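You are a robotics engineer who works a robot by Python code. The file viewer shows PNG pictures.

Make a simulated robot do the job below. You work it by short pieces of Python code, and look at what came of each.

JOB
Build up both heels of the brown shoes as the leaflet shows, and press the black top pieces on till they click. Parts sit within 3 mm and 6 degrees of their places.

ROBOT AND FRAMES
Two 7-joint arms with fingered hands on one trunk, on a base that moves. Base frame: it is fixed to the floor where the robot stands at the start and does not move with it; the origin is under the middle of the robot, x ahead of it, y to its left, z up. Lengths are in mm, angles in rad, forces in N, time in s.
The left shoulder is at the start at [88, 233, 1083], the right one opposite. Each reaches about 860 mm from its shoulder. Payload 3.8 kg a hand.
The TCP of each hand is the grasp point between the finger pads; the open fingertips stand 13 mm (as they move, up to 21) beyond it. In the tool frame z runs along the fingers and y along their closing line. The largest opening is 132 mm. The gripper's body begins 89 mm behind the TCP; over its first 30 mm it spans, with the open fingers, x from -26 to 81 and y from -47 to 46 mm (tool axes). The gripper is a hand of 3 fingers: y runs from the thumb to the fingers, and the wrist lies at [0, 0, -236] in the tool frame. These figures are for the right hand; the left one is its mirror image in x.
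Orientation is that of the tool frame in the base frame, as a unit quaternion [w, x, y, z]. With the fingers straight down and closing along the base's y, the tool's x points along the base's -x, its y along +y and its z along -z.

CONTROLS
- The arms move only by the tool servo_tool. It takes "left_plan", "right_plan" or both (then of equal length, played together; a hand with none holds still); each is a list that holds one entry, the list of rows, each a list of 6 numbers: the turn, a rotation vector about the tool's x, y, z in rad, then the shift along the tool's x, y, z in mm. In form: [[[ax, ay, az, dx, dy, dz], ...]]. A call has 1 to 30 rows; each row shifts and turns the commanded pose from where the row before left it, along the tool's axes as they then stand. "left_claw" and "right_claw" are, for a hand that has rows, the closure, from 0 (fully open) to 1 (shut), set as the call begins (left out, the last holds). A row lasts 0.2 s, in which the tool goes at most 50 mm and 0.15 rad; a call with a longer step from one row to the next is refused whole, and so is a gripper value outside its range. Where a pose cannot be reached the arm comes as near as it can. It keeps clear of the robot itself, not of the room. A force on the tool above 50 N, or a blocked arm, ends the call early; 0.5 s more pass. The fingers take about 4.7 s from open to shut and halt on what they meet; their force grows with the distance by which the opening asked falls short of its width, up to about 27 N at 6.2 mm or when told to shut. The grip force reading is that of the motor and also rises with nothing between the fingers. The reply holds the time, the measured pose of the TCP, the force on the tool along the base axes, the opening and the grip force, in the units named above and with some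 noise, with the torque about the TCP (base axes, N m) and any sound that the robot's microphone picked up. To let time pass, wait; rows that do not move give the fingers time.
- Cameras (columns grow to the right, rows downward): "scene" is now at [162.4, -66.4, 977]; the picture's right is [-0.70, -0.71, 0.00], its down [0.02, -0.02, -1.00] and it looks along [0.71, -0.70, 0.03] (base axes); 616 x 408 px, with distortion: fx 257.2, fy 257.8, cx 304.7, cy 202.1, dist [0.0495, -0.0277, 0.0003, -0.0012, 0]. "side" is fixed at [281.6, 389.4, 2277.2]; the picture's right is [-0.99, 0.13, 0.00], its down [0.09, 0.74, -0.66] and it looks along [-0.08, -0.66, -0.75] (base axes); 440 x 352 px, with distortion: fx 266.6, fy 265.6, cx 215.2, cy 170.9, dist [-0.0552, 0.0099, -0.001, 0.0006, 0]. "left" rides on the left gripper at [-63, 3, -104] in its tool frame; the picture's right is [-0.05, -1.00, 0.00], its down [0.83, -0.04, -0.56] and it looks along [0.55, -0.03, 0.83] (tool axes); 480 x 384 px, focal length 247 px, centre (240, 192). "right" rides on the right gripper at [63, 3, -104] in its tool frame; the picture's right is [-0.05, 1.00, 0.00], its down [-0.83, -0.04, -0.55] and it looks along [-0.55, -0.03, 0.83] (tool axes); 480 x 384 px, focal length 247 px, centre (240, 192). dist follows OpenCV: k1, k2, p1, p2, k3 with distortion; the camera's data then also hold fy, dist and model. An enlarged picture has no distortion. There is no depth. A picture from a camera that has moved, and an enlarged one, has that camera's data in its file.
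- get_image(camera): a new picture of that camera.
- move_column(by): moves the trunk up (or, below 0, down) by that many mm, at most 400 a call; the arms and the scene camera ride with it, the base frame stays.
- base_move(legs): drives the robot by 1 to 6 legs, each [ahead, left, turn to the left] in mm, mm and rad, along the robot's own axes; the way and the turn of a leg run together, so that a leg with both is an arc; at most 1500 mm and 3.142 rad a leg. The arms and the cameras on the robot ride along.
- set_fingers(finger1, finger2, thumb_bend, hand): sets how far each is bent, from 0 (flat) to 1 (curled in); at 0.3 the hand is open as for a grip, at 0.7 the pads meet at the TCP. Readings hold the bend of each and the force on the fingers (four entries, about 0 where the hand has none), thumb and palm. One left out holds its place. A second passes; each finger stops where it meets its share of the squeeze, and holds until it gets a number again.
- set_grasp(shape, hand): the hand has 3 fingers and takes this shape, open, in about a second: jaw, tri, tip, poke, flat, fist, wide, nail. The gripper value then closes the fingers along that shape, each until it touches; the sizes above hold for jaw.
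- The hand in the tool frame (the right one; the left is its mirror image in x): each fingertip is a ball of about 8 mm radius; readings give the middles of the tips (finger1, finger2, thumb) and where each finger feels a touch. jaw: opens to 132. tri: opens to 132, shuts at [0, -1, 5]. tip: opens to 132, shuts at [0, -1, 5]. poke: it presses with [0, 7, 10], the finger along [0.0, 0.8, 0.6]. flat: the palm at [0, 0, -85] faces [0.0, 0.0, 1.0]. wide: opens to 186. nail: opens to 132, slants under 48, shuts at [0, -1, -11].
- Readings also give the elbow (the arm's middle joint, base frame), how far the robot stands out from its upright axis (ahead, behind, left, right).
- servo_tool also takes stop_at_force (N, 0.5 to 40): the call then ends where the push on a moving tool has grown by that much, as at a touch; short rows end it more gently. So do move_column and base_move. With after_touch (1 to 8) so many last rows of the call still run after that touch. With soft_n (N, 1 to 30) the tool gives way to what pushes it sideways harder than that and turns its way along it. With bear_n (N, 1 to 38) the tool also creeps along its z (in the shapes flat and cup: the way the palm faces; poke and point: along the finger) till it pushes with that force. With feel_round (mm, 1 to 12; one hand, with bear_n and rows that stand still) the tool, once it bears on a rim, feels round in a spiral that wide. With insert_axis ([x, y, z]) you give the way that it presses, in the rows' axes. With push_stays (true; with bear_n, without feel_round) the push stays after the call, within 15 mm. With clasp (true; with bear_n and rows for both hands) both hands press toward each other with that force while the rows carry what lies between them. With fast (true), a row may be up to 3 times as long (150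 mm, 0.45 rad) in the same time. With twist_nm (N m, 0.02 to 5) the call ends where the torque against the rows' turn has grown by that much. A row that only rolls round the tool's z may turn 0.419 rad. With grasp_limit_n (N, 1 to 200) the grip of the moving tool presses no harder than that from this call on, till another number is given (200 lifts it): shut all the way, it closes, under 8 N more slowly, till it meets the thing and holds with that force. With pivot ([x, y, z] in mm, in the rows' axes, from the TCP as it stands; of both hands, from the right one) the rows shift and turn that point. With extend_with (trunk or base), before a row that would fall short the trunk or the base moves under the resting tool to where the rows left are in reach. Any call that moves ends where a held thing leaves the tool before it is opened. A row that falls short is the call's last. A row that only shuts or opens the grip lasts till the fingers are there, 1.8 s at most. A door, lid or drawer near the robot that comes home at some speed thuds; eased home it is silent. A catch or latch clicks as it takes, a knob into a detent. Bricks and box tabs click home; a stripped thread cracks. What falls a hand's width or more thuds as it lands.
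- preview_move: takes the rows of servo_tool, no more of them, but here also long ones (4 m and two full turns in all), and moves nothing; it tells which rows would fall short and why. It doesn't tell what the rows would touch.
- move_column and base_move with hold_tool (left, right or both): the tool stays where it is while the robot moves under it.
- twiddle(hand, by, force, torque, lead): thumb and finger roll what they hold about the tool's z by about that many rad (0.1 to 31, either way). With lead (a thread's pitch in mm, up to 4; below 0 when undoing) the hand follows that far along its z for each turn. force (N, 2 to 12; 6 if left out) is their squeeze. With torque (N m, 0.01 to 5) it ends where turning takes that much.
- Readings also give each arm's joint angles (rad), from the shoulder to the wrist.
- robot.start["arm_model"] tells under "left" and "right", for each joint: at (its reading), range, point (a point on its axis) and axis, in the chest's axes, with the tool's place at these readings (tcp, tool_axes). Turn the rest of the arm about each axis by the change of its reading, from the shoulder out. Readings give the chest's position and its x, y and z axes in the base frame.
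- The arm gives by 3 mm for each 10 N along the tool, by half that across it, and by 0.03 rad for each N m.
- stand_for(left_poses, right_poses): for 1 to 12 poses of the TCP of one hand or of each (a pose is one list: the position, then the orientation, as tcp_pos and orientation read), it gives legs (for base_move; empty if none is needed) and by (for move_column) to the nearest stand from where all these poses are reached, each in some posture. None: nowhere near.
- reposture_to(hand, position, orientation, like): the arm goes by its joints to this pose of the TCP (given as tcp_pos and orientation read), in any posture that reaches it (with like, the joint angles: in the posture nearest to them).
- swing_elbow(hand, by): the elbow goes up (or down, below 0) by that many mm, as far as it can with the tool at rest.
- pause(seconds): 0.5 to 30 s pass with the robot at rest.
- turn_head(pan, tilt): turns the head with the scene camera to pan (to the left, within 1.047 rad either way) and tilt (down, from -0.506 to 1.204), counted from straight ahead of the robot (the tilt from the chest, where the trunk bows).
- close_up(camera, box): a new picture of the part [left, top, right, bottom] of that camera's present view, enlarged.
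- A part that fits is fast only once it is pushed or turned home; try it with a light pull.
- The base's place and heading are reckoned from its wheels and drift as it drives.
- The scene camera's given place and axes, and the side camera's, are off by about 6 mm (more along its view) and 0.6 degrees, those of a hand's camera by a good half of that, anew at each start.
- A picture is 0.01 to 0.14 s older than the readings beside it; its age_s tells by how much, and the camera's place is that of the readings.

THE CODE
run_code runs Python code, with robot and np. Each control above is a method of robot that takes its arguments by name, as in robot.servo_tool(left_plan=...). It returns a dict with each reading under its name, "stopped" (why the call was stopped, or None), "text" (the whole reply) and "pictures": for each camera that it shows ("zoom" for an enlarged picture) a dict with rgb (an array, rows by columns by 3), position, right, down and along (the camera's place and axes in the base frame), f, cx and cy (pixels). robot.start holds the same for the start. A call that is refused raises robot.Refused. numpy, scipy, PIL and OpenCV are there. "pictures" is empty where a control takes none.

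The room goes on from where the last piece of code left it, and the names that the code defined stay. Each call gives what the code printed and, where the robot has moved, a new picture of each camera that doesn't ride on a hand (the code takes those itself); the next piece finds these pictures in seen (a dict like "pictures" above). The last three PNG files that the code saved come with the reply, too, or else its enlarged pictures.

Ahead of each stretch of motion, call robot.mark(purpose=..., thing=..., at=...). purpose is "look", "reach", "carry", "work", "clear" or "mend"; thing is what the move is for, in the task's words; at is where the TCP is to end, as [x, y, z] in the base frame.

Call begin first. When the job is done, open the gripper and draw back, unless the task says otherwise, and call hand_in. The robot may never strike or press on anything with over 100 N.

Request:
begin()

```text
The code runs in /workdir/runs/start0.
clock: 0.0
left_tcp_pos: [506.7, -6.9, 986.7]
left_orientation: [-0.001, 0.0, 1.0, 0.001]
left_force: [0.2, 0.7, 0.9]
left_moment: [-0.02, 0.01, -0.03]
left_grip_width: 131.9
left_gripper_force: 0.1
left_shape: jaw
left_bend: [0.3, 0.3, 0.3]
left_finger forces: [0.1, 0.0, 0.1, 0.1, 0.0, 0.0]
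left_fingertips: [[-11.9, 74.2, 5.4], [12.0, 73.5, 4.9], [-0.5, -74.6, 3.9]]
left_joint angles: [2.189, 0.668, -1.175, 1.452, -1.379, 1.78, -0.269]
left_elbow: [403.2, 264.3, 1154.8]
right_tcp_pos: [303.1, -318.6, 1132.6]
right_orientation: [0.001, -0.001, 1.0, 0.0]
right_force: [-0.2, 0.0, 1.1]
right_moment: [0.01, 0.0, 0.0]
right_grip_width: 131.9
right_gripper_force: 0.0
right_shape: jaw
right_bend: [0.3, 0.3, 0.3]
right_finger forces: [0.0, 0.0, 0.0, 0.0, 0.0, 0.0]
right_fingertips: [[12.4, 73.4, 4.4], [-11.9, 74.7, 5.0], [-0.7, -76.1, 3.7]]
right_joint angles: [0.86, 2.185, 0.344, 1.986, 2.438, -1.902, -0.763]
right_elbow: [99.7, -502.3, 1249.1]
trunk travel left (down, up): [-373.0, 109.0]
robot x, y, heading: [-2.9, 0.1, 0.001]
stands out: [594.0, 280.0, 329.0, 582.0]
chest position: [41.6, 0.3, 1073.1]
chest axes: [[0.8913, 0.0, -0.4535], [0.0, 1.0, 0.0], [0.4535, 0.0, 0.8913]]
head pan, tilt: [-0.775, -0.033]
at 0 s; pictures: scene, side
```

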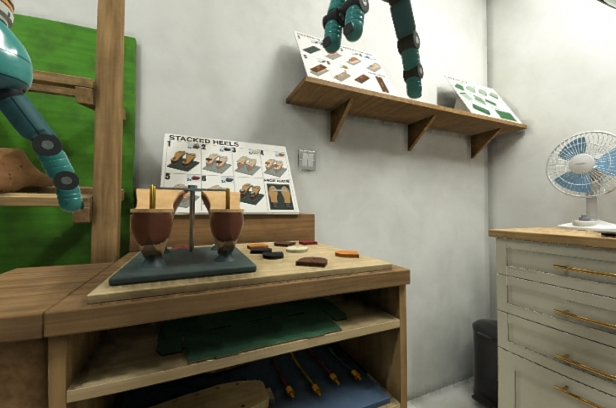

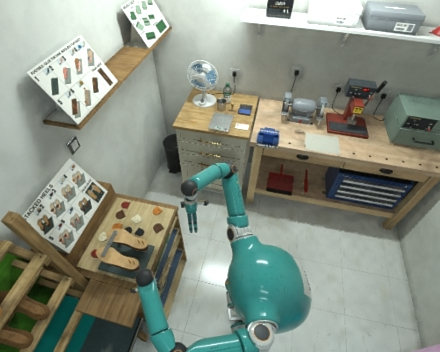

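```python
from PIL import Image
import cv2
def save(p,name,scale=1):
    im=Image.fromarray(np.asarray(p['rgb']).astype(np.uint8))
    if scale!=1: im=im.resize((int(im.width*scale),int(im.height*scale)),Image.LANCZOS)
    im.save(name)
r=robot.close_up(camera='scene',box=[150,125,310,225]); print(r['text']); z=r['pictures']['zoom']; print({k:v for k,v in z.items() if k!='rgb'}, z['rgb'].shape); save(z,'a.png')
r=robot.close_up(camera='side',box=[15,150,115,260]); z=r['pictures']['zoom']; save(z,'b.png')
r=robot.close_up(camera='side',box=[75,185,185,295]); z=r['pictures']['zoom']; save(z,'c.png')
print(robot.start.keys())
print(robot.start['arm_model'])
```

```text
3.91 times; it has an f, cx and cy of its own
{'position': array([162.4, -66.4, 977. ]), 'right': array([-0.6992, -0.715 ,  0.    ]), 'down': array([ 0.0233, -0.0228, -0.9995]), 'along': array([ 0.7146, -0.6988,  0.0326]), 'f': 1005.7, 'cx': 595.1, 'cy': 310.4, 'age_s': 0.028} (411, 616, 3)
dict_keys(['stopped', 'text', 'clock', 'left_tcp_pos', 'left_orientation', 'left_force', 'left_moment', 'left_grip_width', 'left_gripper_force', 'left_shape', 'left_bend', 'left_finger forces', 'left_fingertips', 'left_joint angles', 'left_elbow', 'right_tcp_pos', 'right_orientation', 'right_force', 'right_moment', 'right_grip_width', 'right_gripper_force', 'right_shape', 'right_bend', 'right_finger forces', 'right_fingertips', 'right_joint angles', 'right_elbow', 'trunk travel left (down, up)', 'robot x, y, heading', 'stands out', 'chest position', 'chest axes', 'head pan, tilt', 'pictures', 'arm_model'])
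{'left': {'at': [2.18882, 0.66898, -1.17478, 1.45211, -1.37811, 1.77971, -0.26843], 'range': [[-1.15192, 2.96706], [-0.40143, 2.56563], [-2.56563, 2.56563], [0.03491, 2.51327], [-2.86234, 2.86234], [-2.00713, 2.00713], [-3.00197, 3.00197]], 'point': [[20.0, 173.9, 0.0], [36.6, 233.4, 30.8], [110.1, 251.3, 91.0], [283.1, 264.2, 238.4], [318.3, 183.3, 284.7], [346.2, -7.6, 345.9], [371.1, -7.6, 296.9]], 'axis': [[0.0, -0.9553, -0.2955], [-0.5795, -0.2409, 0.7786], [-0.7601, -0.1849, -0.6229], [0.648, -0.1454, -0.7476], [-0.1374, 0.9432, -0.3025], [0.8594, 0.2654, 0.4371], [-0.4534, -0.0001, 0.8913]], 'slides': [False, False, False, False, False, False, False], 'tcp': [453.3, -7.6, 135.3], 'tool_axes': [[-0.8913, -0.0002, -0.4534], [-0.0002, 1.0, 0.0], [0.4534, 0.0001, -0.8913]]}, 'right': {'at': [0.86027, 2.18533, 0.34435, 1.98688, 2.43875, -1.90241, -0.76341], 'range': [[-1.15192, 2.96706], [-0.40143, 2.56563], [-2.56563, 2.56563], [0.03491, 2.51327], [-2.86234, 2.86234], [-2.00713, 2.00713], [-3.00197, 3.00197]], 'point': [[20.0, -173.9, 0.0], [35.5, -240.8, 6.8], [12.8, -322.9, 52.6], [-29.2, -503.5, 184.7], [10.2, -456.8, 263.6], [98.0, -318.5, 382.3], [123.0, -318.5, 333.3]], 'axis': [[0.0, -0.9553, 0.2955], [-0.6522, -0.224, -0.7242], [-0.2345, -0.8488, 0.4738], [-0.8987, 0.3751, 0.2271], [0.4337, 0.6839, 0.5867], [0.6439, -0.6907, 0.3291], [0.4548, -0.0004, -0.8906]], 'slides': [False, False, False, False, False, False, False], 'tcp': [205.5, -318.5, 171.8], 'tool_axes': [[-0.8906, -0.0009, -0.4548], [-0.0006, 1.0, -0.0007], [0.4548, -0.0004, -0.8906]]}}
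at 0 s; pictures: a.png, b.png, c.png
```

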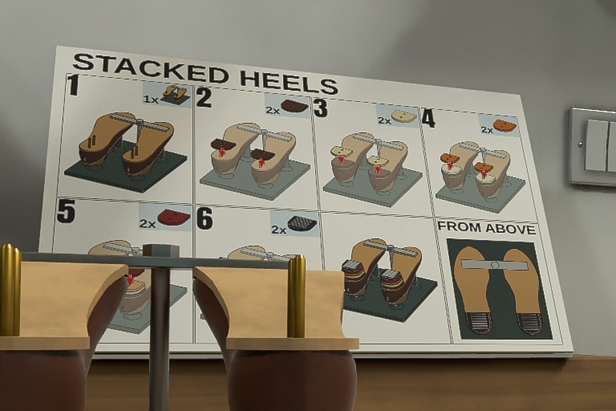

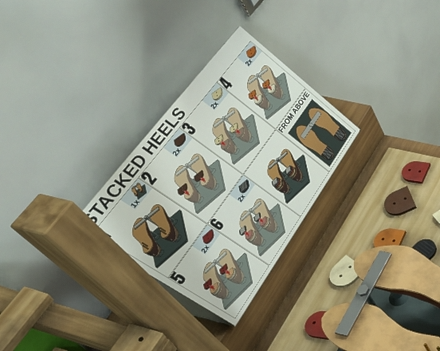

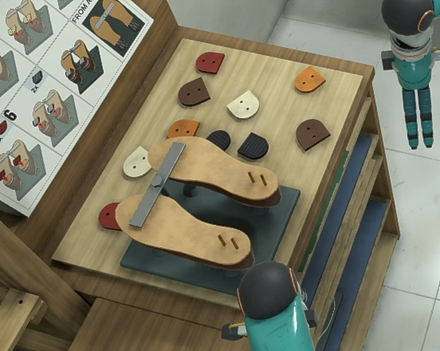

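```python
def zoom(cam,box,name=None,scale=1):
    r=robot.close_up(camera=cam,box=box); z=r['pictures']['zoom']
    if name: save(z,name,scale)
    return z
ims=[]
for box in ([160,138,240,180],[215,140,295,182],[160,170,240,212],[220,175,300,217]):
    z=zoom('scene',box); ims.append(z['rgb']); print(z['rgb'].shape,z['f'])
Image.fromarray(np.vstack([np.hstack(ims[:2]),np.hstack(ims[2:])])).save('a.png')
zoom('side',[85,195,165,275],'b.png',2)
zoom('scene',[90,170,260,290],'c.png',2)
```

```text
(411, 616, 3) 2022.1
(411, 616, 3) 1994.1
(411, 616, 3) 2026.5
(411, 616, 3) 1994.1
at 0 s; pictures: a.png, b.png, c.png
```

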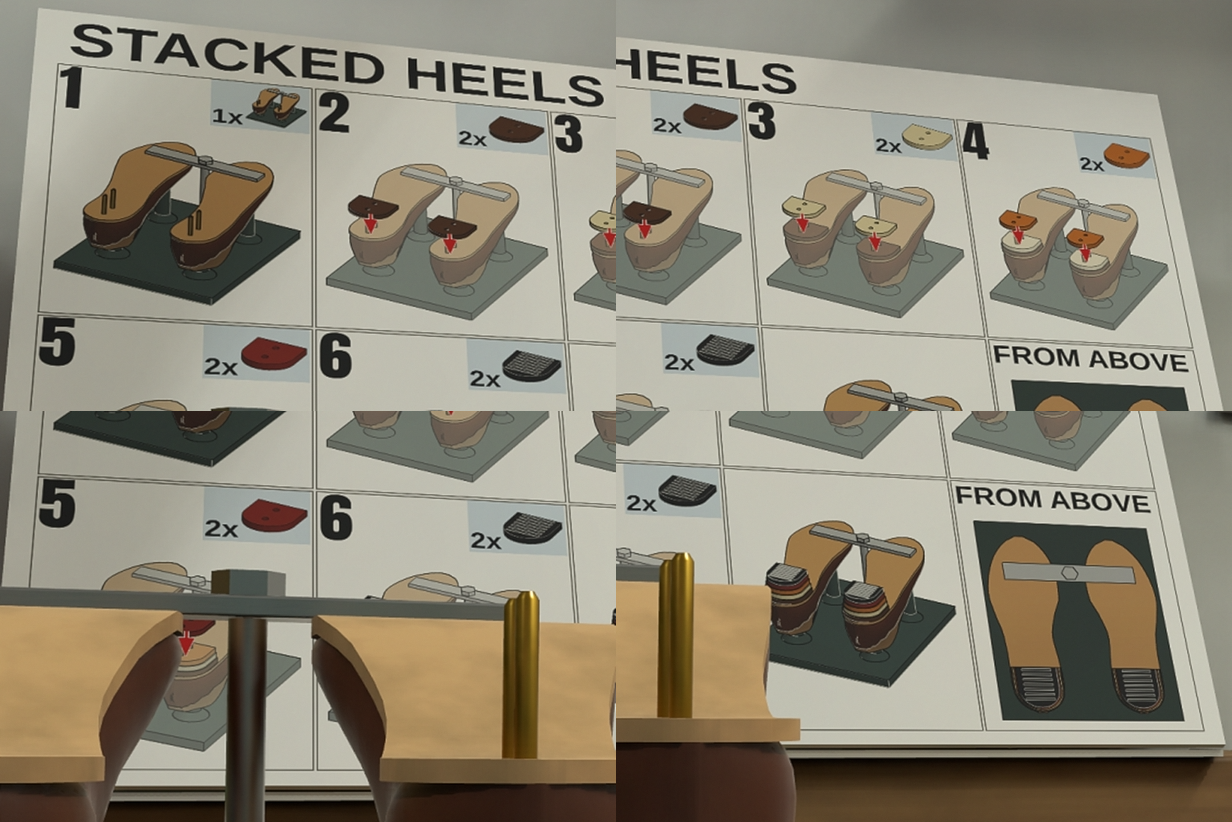

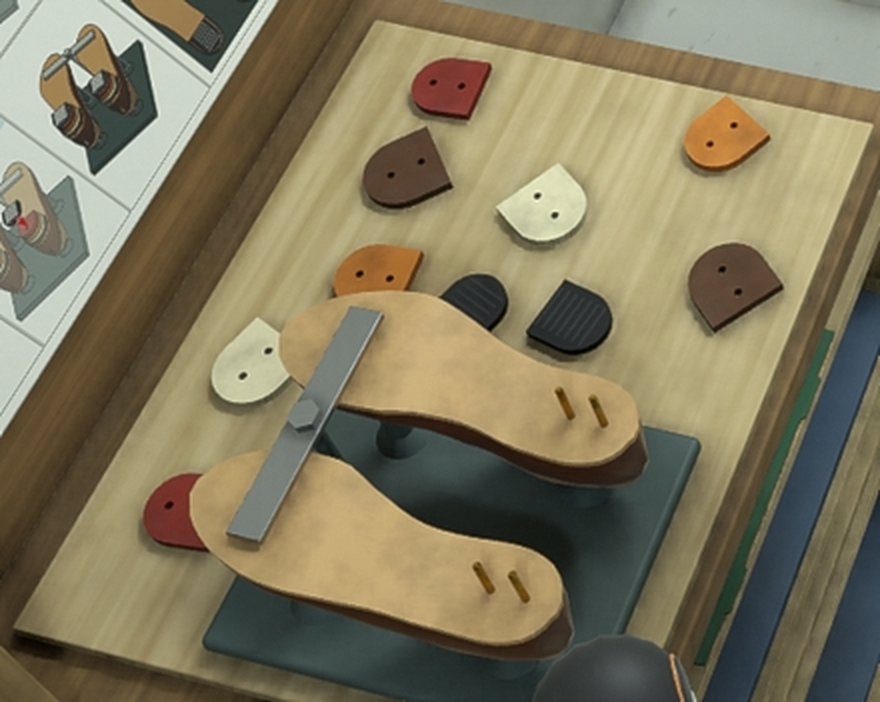

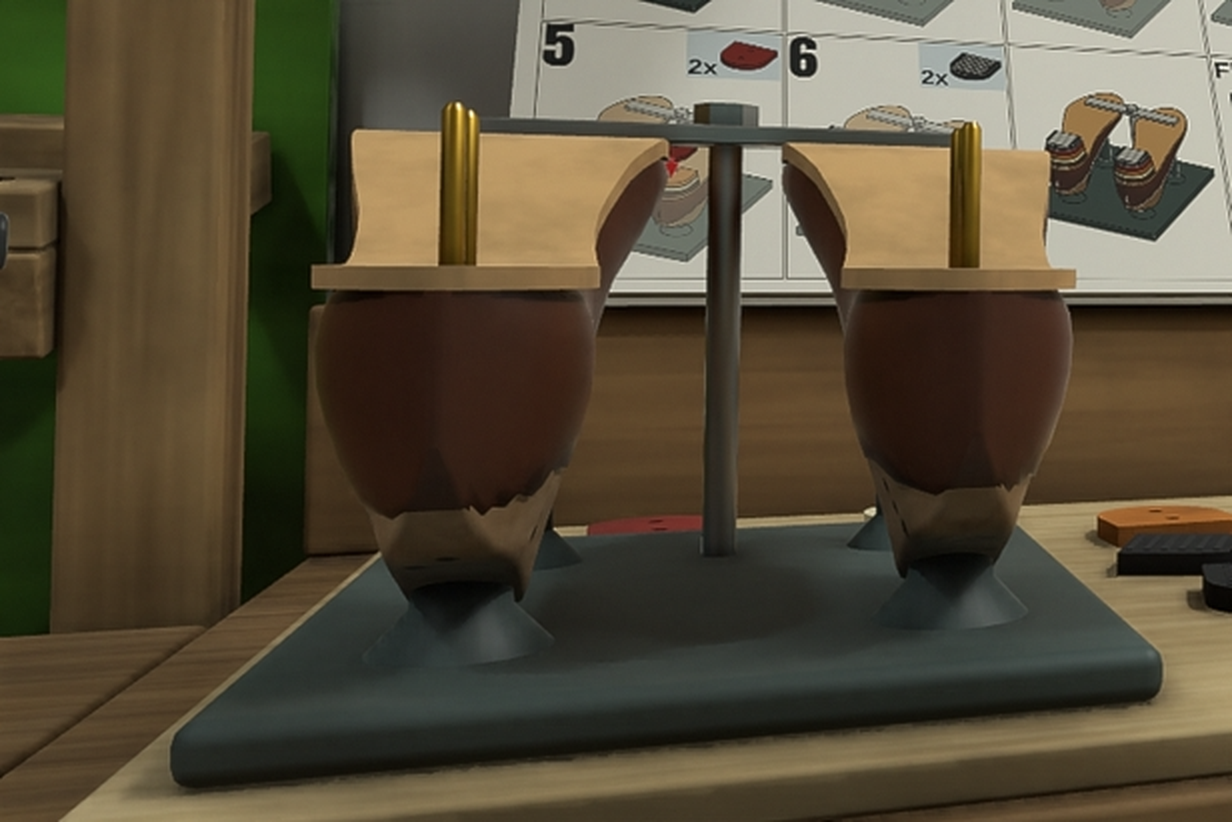

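```python
from scipy.spatial.transform import Rotation as Rot
def ray(p,u,v):
    if 'dist' in p and p['dist'] is not None and np.any(np.array(p['dist'])!=0):
        K=np.array([[p['f'],0,p['cx']],[0,p.get('fy',p['f']),p['cy']],[0,0,1]])
        x,y=cv2.undistortPoints(np.array([[[u,v]]],float),K,np.array(p['dist'],float))[0,0]
    else:
        x=(u-p['cx'])/p['f']; y=(v-p['cy'])/p.get('fy',p['f'])
    d=np.array(p['along'])+x*np.array(p['right'])+y*np.array(p['down'])
    return np.array(p['position'],float), d/np.linalg.norm(d)
def onz(p,u,v,z):
    o,d=ray(p,u,v); return o+d*(z-o[2])/d[2]
def tri(obs):
    A=np.zeros((3,3));b=np.zeros(3); rs=[]
    for p,u,v in obs:
        o,d=ray(p,u,v); M=np.eye(3)-np.outer(d,d); A+=M;b+=M@o; rs.append((o,M))
    X=np.linalg.solve(A,b)
    return X,[float(np.linalg.norm(M@(X-o))) for o,M in rs]
def proj(p,X):
    d=np.asarray(X,float)-np.array(p['position']); z=d@np.array(p['along'])
    return np.stack([p['cx']+p['f']*(d@np.array(p['right']))/z, p['cy']+p.get('fy',p['f'])*(d@np.array(p['down']))/z],-1)
np.set_printoptions(precision=2,suppress=True,linewidth=160)
pl=robot.get_image(camera='left')['pictures']['left']; pr=robot.get_image(camera='right')['pictures']['right']
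save(pl,'a.png',2); save(pr,'b.png',2)
print({k:v for k,v in pr.items() if k!='rgb'})
zs=zoom('side',[85,195,165,275]); zc=zoom('scene',[90,170,260,290]); zc2=zoom('scene',[235,200,415,320],'c.png',2)
print({k:v for k,v in zs.items() if k!='rgb'})
```

```text
{'position': array([ 237.9, -314.3, 1235.9]), 'right': array([ 0.05,  1.  , -0.  ]), 'down': array([ 0.83, -0.04,  0.56]), 'along': array([ 0.56, -0.03, -0.83]), 'f': 247.2, 'cx': 240.0, 'cy': 192.0, 'age_s': 0.021}
{'position': array([ 281.6,  389.4, 2277.2]), 'right': array([-0.99,  0.13,  0.  ]), 'down': array([ 0.09,  0.74, -0.66]), 'along': array([-0.08, -0.66, -0.75]), 'f': 1130.4, 'cx': 609.1, 'cy': -102.9, 'age_s': 0.045}
at 0 s; pictures: a.png, b.png, c.png
```

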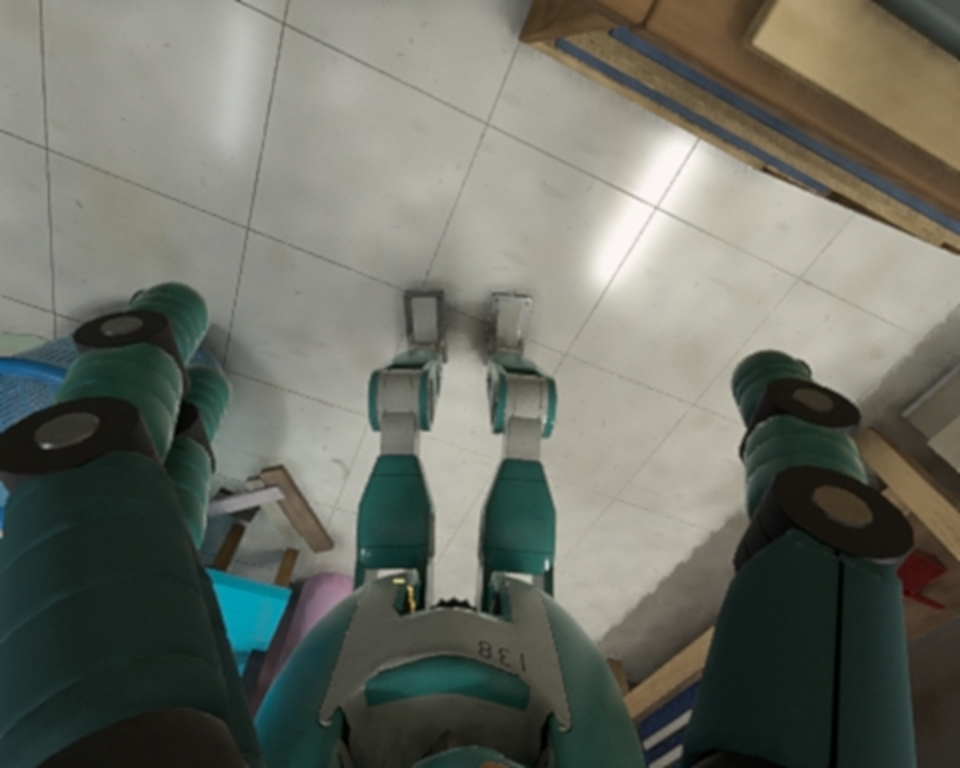

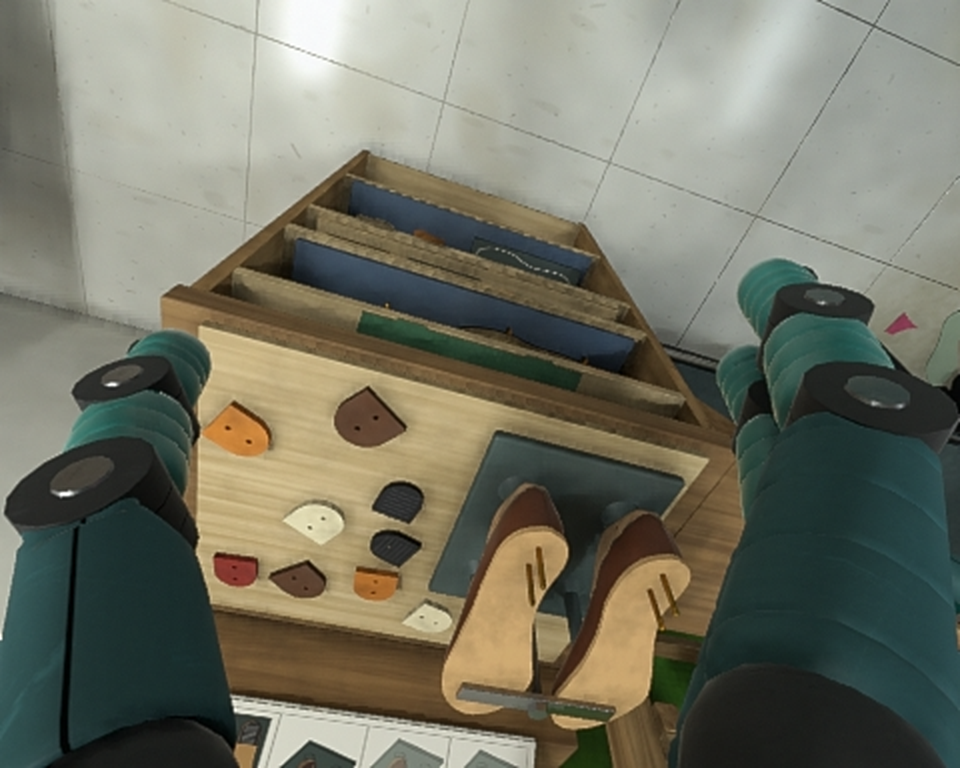

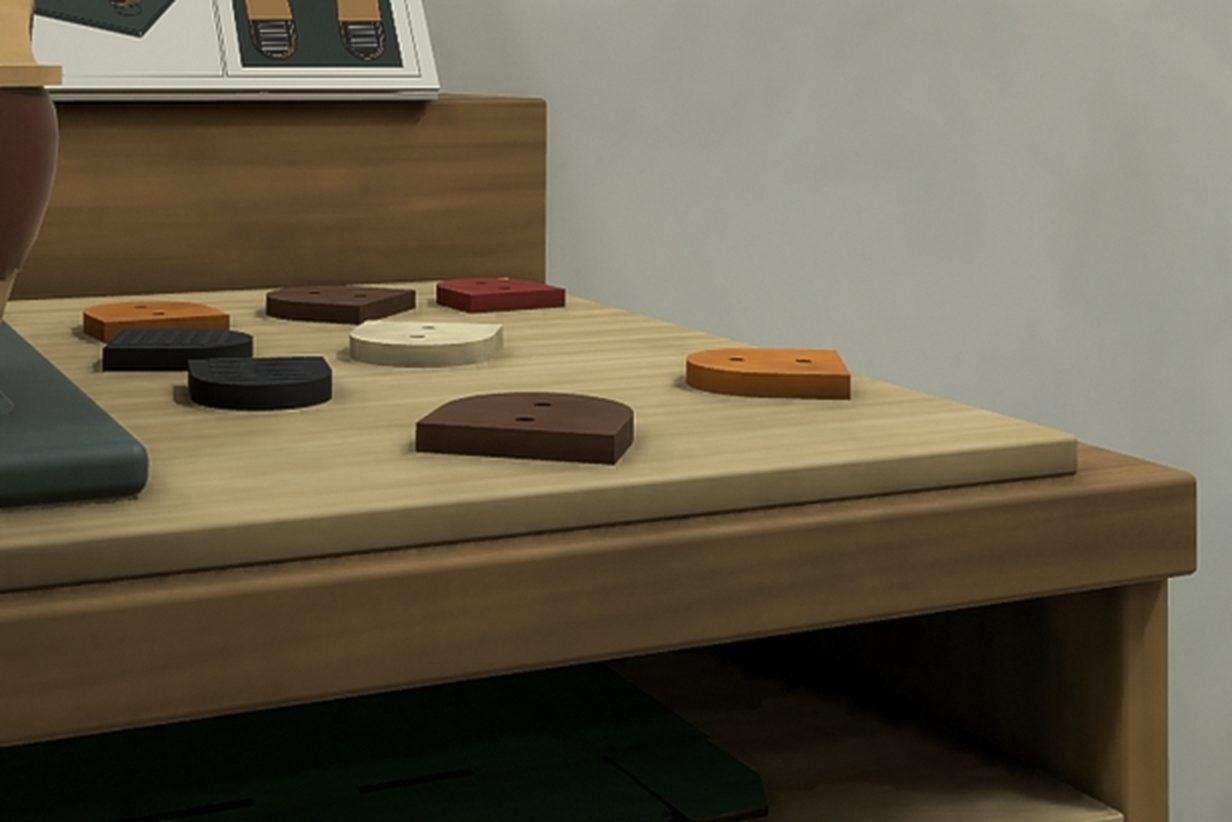

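```python
np.set_printoptions(precision=3,suppress=True,linewidth=160)
zr1=zoom('right',[90,180,250,330],'a.png',2.5); zr2=zoom('right',[220,235,360,365],'b.png',2.5)
print({k:v for k,v in zr1.items() if k!='rgb'},zr1['rgb'].shape)
print({k:v for k,v in zr2.items() if k!='rgb'})
```

```text
{'position': array([ 237.9, -314.3, 1235.9]), 'right': array([ 0.051,  0.999, -0.   ]), 'down': array([ 0.83 , -0.042,  0.556]), 'along': array([ 0.555, -0.028, -0.831]), 'f': 633.0, 'cx': 419.2, 'cy': 30.7, 'age_s': 0.021} (384, 480, 3)
{'position': array([ 237.9, -314.3, 1235.9]), 'right': array([ 0.051,  0.999, -0.   ]), 'down': array([ 0.83 , -0.042,  0.556]), 'along': array([ 0.555, -0.028, -0.831]), 'f': 730.3, 'cx': 92.3, 'cy': -127.0, 'age_s': 0.021}
at 0 s; pictures: a.png, b.png
```

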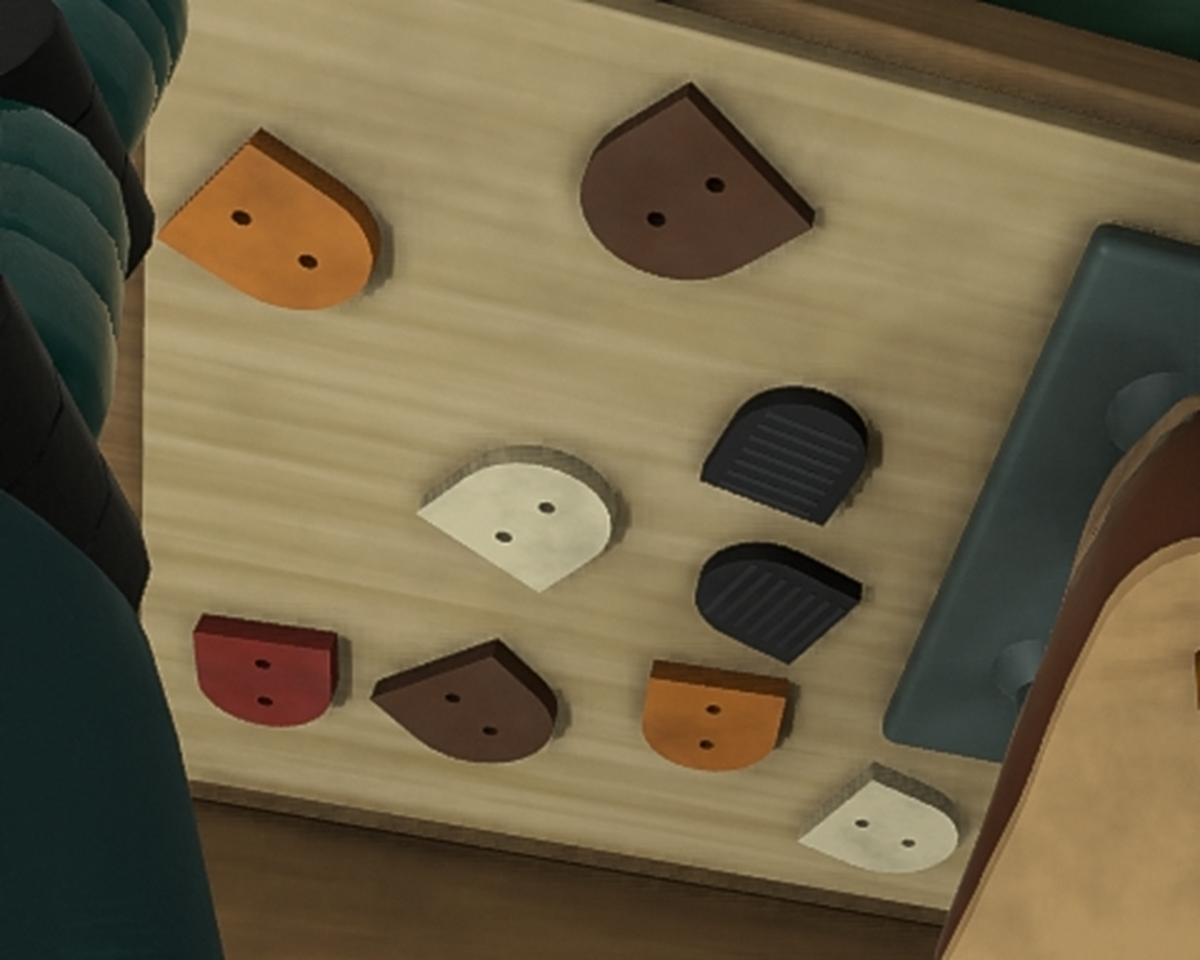

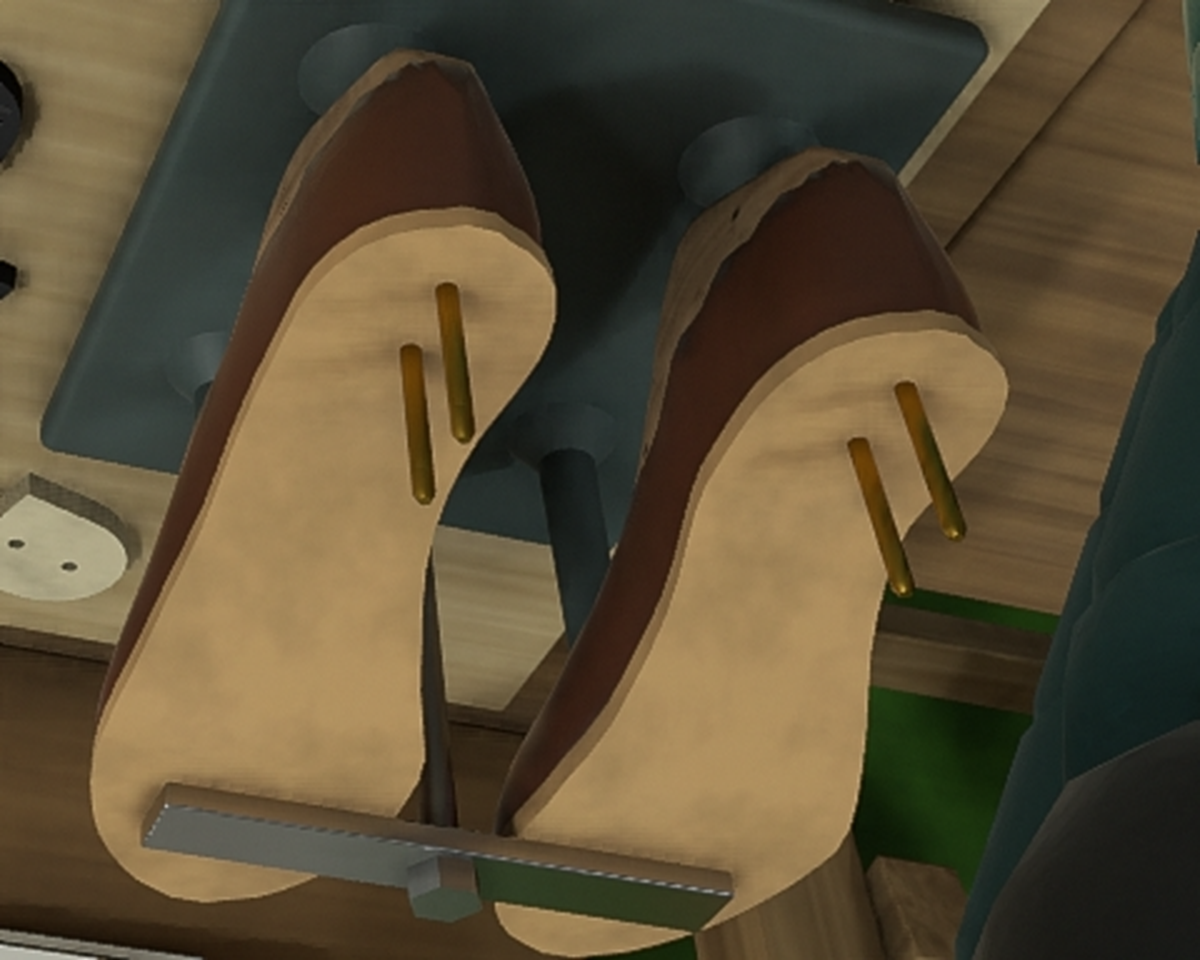

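```python
def o(p,U,V,s): return (p,U/s,V/s)
pts={
'brownA_h_flat':[o(zr1,715,185,2.5),o(zs,738,292,2),o(zc2,525,419,2)],
'brownA_h_round':[o(zr1,656,219,2.5),o(zs,722,269,2),o(zc2,542,404,2)],
'orangeA_flat':[o(zr1,241,217,2.5),o(zs,733,125,2),o(zc2,803,361,2)],
'orangeA_round':[o(zr1,308,262,2.5),o(zs,709,144,2),o(zc2,737,359,2)],
'creamA_flat':[o(zr1,504,537,2.5),o(zs,537,196,2),o(zc2,429,327,2)],
'creamA_round':[o(zr1,546,507,2.5),o(zs,554,215,2),o(zc2,417,336,2)],
'redA_flat':[o(zr1,263,664,2.5),o(zs,461,86,2),o(zc2,506,288,2)],
'redA_round':[o(zr1,265,701,2.5),o(zs,433,82,2),o(zc2,479,284,2)],
'pegR_back_top':[o(zr2,463,436,2.5),o(zs,594,399,2),o(zc,970,122,2)],
'pegR_front_top':[o(zr2,424,497,2.5),o(zs,560,391,2),o(zc,962,125,2)],
'pegL_back_top':[o(zr2,956,533,2.5),o(zs,513,575,2),o(zc,455,102,2)],
'pegL_front_top':[o(zr2,903,590,2.5),o(zs,478,567,2),o(zc,468,108,2)],
'pegR_back_bot':[o(zr2,446,290,2.5),o(zs,603,424,2),o(zc,968,268,2)],
'pegR_front_bot':[o(zr2,410,351,2.5),o(zs,570,416,2),o(zc,962,268,2)],
'pegL_back_bot':[o(zr2,905,388,2.5),o(zs,524,598,2),o(zc,452,266,2)],
'pegL_front_bot':[o(zr2,858,444,2.5),o(zs,490,590,2),o(zc,465,266,2)],
}
for k,v in pts.items():
    print(k,*tri(v), tri([v[0],v[2]]))
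```

```text
brownA_h_flat [ 510.425 -424.531  879.871] [2.5080328031459835, 2.12843400296799, 0.8913865431332869] (array([ 507.012, -422.125,  881.288]), [0.2430300067881113, 0.24303000678807757])
brownA_h_round [ 521.807 -443.672  880.054] [2.595599976744338, 2.140706363101408, 0.8043997249938543] (array([ 518.323, -440.989,  881.463]), [0.3324324404483841, 0.3324324404482504])
orangeA_flat [ 515.676 -563.787  879.287] [2.5766581900495695, 2.2138236091634114, 1.6126108512021842] (array([ 511.423, -559.781,  881.388]), [0.08905004625100155, 0.08905004625095804])
orangeA_round [ 532.718 -549.381  879.701] [2.3894918604129654, 2.124114574744979, 1.7568537943383273] (array([ 528.395, -545.667,  881.772]), [0.17425425139798817, 0.17425425139790462])
creamA_flat [ 653.691 -519.892  881.142] [2.218313232662011, 1.58698678343012, 1.4784907970707302] (array([ 648.675, -516.647,  883.061]), [0.02109852253891201, 0.021098522538896474])
creamA_round [ 640.687 -502.552  880.798] [2.4653187081865906, 1.676675921207952, 1.323621982633584] (array([ 635.763, -499.358,  882.675]), [0.4648185695883034, 0.4648185695881455])
redA_flat [ 716.033 -622.909  881.562] [2.142033450056053, 1.6444850998304905, 2.141746458207253] (array([ 709.577, -618.277,  883.948]), [0.43653313264944477, 0.43653313264946486])
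redA_round [ 737.697 -628.944  881.279] [1.7827028088867176, 1.080172298860916, 1.1838184273389798] (array([ 732.913, -625.322,  882.926]), [0.11025882521939534, 0.11025882521944613])
pegR_back_top [ 573.766 -284.478 1015.026] [2.214996571901004, 1.4505542933998814, 1.3031850845078836] (array([ 570.527, -283.626, 1015.414]), [1.0680348478671156, 1.0680348478672932])
pegR_front_top [ 593.968 -292.356 1015.706] [2.463718424441758, 1.6751527258973042, 1.6439814158870314] (array([ 589.643, -291.438, 1016.352]), [1.0044269899197535, 1.0044269899198524])
pegL_back_top [ 613.29  -179.199 1015.545] [2.5970156971574907, 1.9003018342692795, 1.3863798022331768] (array([ 609.516, -178.722, 1015.722]), [1.2168635915189285, 1.2168635915186865])
pegL_front_top [ 633.72  -186.955 1015.922] [2.3456749272674857, 1.3910087087725653, 1.5383105627563363] (array([ 630.144, -186.718, 1016.234]), [1.3497615099273235, 1.3497615099272977])
pegR_back_bot [ 575.431 -285.229  978.623] [2.7929760137445454, 2.266556174090071, 0.9366337674350599] (array([ 571.537, -283.734,  979.092]), [0.7604098180101074, 0.760409818010033])
pegR_front_bot [ 595.746 -293.428  978.802] [2.744180023022577, 2.167840079381506, 1.0663652159273218] (array([ 591.169, -291.937,  979.509]), [0.23033578050013923, 0.23033578050017908])
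pegL_back_bot [ 615.072 -179.701  979.145] [2.9753707498661037, 2.8540235977589723, 0.7751740907275092] (array([ 610.995, -178.671,  979.313]), [0.6269858907990837, 0.6269858907991513])
pegL_front_bot [ 635.435 -187.406  979.266] [2.582526713733551, 2.3870973467445533, 0.72134097000597] (array([ 631.674, -186.521,  979.478]), [0.5873989821291449, 0.5873989821292374])
at 0 s; pictures: none, as the robot has not moved
```

```python
def rect(p,z,x0,x1,y0,y1,res=2.0,grid=50,draw=True):
    # top-down: up = +x, left = +y
    H=int((x1-x0)*res);W=int((y1-y0)*res)
    xs=x1-(np.arange(H)+.5)/res; ys=y1-(np.arange(W)+.5)/res
    X,Y=np.meshgrid(xs,ys,indexing='ij'); P=np.stack([X,Y,np.full_like(X,z)],-1)
    uv=proj(p,P)-0.5
    im=cv2.remap(np.asarray(p['rgb']).astype(np.uint8),uv[...,0].astype(np.float32),uv[...,1].astype(np.float32),cv2.INTER_CUBIC)
    if draw:
        for x in range(int(np.ceil(x0/grid))*grid,int(x1)+1,grid):
            r=int((x1-x)*res); cv2.line(im,(0,r),(W,r),(0,255,255),1); cv2.putText(im,str(x),(2,r-2),0,0.45,(255,255,0),1)
        for y in range(int(np.ceil(y0/grid))*grid,int(y1)+1,grid):
            c=int((y1-y)*res); cv2.line(im,(c,0),(c,H),(0,255,255),1); cv2.putText(im,str(y),(c+2,12),0,0.45,(255,255,0),1)
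    return im
Image.fromarray(rect(zr1,882,440,860,-700,-250,2.4)).save('a.png')
zsw=zoom('side',[20,150,200,330])
Image.fromarray(rect(zs,881,400,1000,-760,-20,1.7)).save('b.png')
save(zsw,'c.png',2.5)
```

```text
at 0 s; pictures: a.png, b.png, c.png
```

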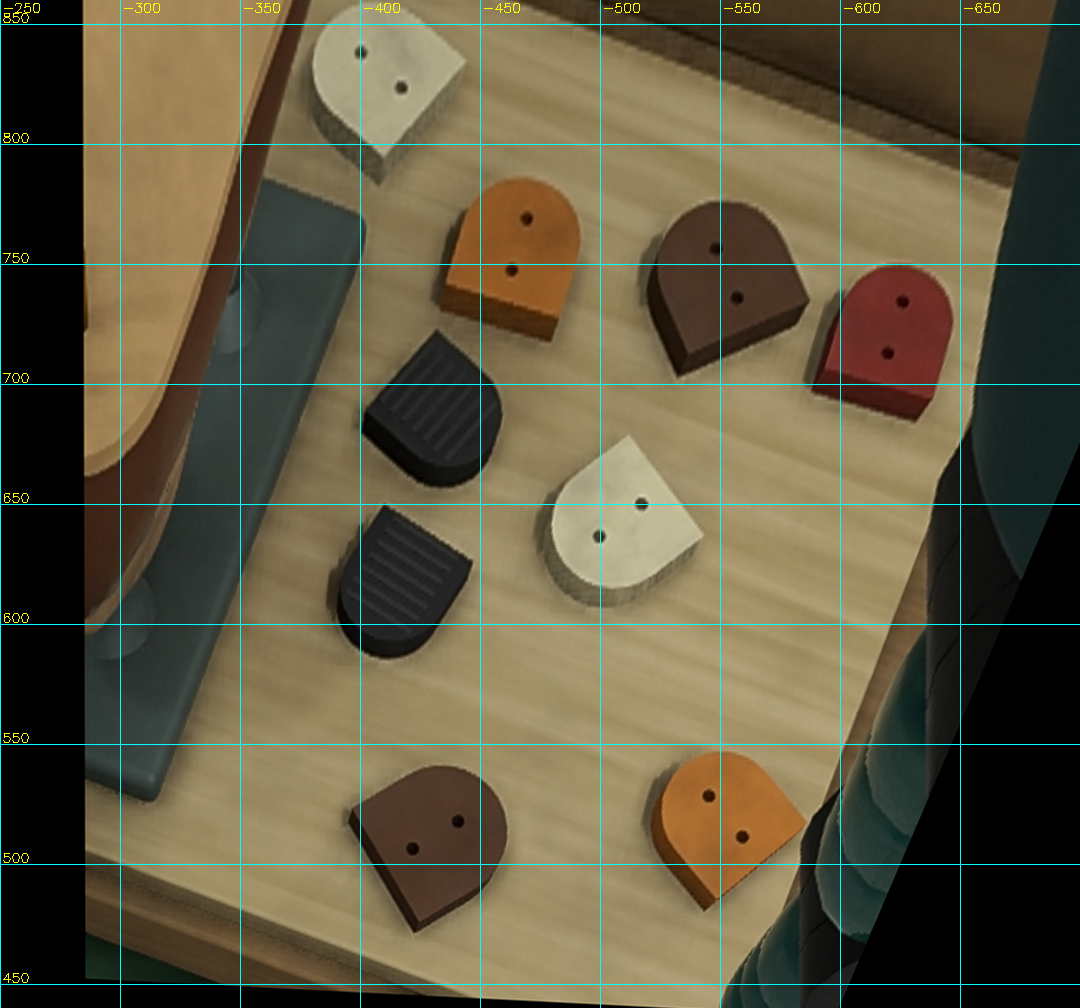

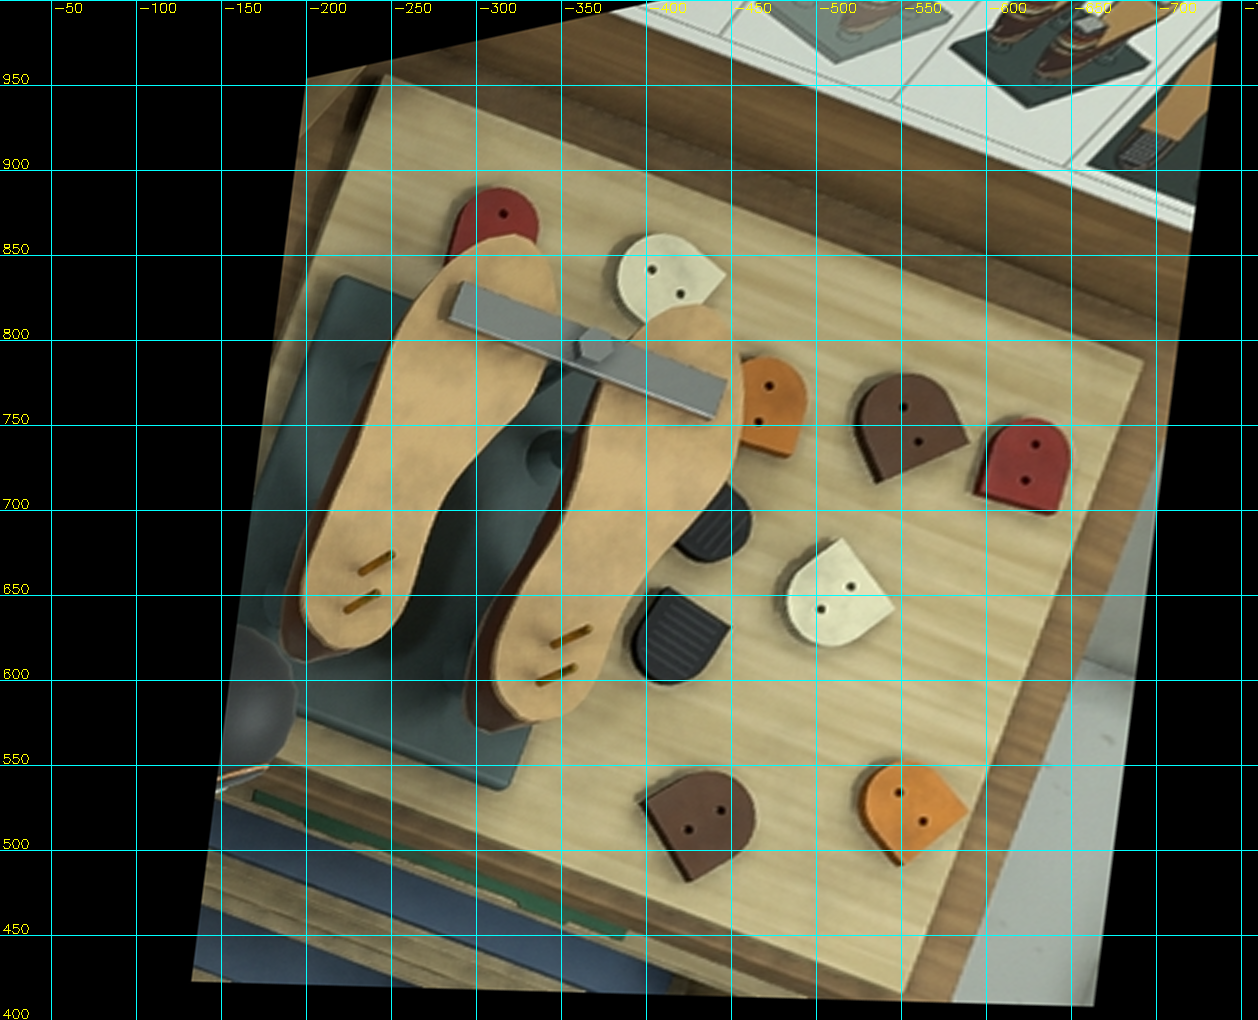

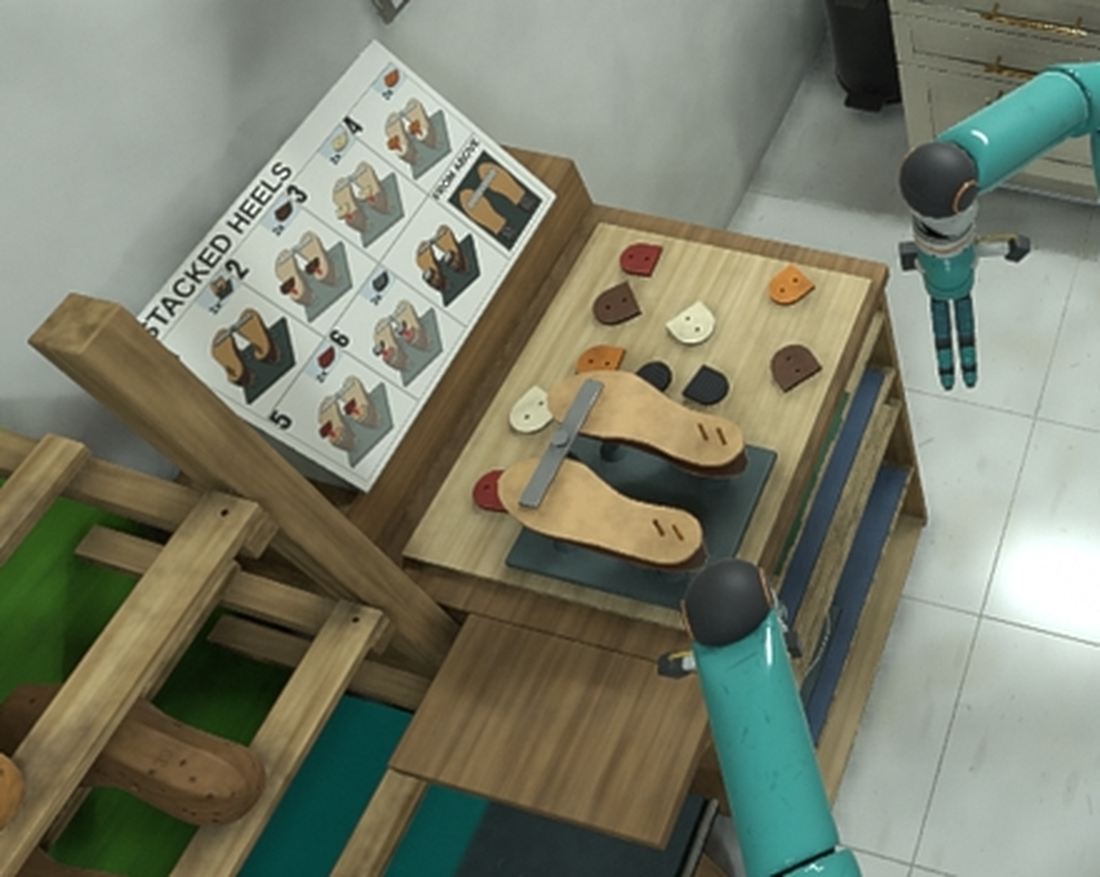

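```python
ps=robot.start['pictures']['scene']; pd=robot.start['pictures']['side']
print({k:v for k,v in ps.items() if k!='rgb'})
Image.fromarray(rect(zr2,1015,520,900,-450,-100,2.4)).save('a.png')
zsa=zoom('side',[0,0,220,176],'b.png',2.5)
zca=zoom('scene',[0,0,616,408],'c.png',2)
```

```text
{'position': array([162.4, -66.4, 977. ]), 'right': array([-0.699, -0.715,  0.   ]), 'down': array([ 0.023, -0.023, -1.   ]), 'along': array([ 0.715, -0.699,  0.033]), 'f': 257.2, 'cx': 304.7, 'cy': 202.1, 'fy': 257.8, 'dist': array([ 0.05 , -0.028,  0.   , -0.001,  0.   ]), 'model': 'radial', 'age_s': 0.028}
at 0 s; pictures: a.png, b.png, c.png
```

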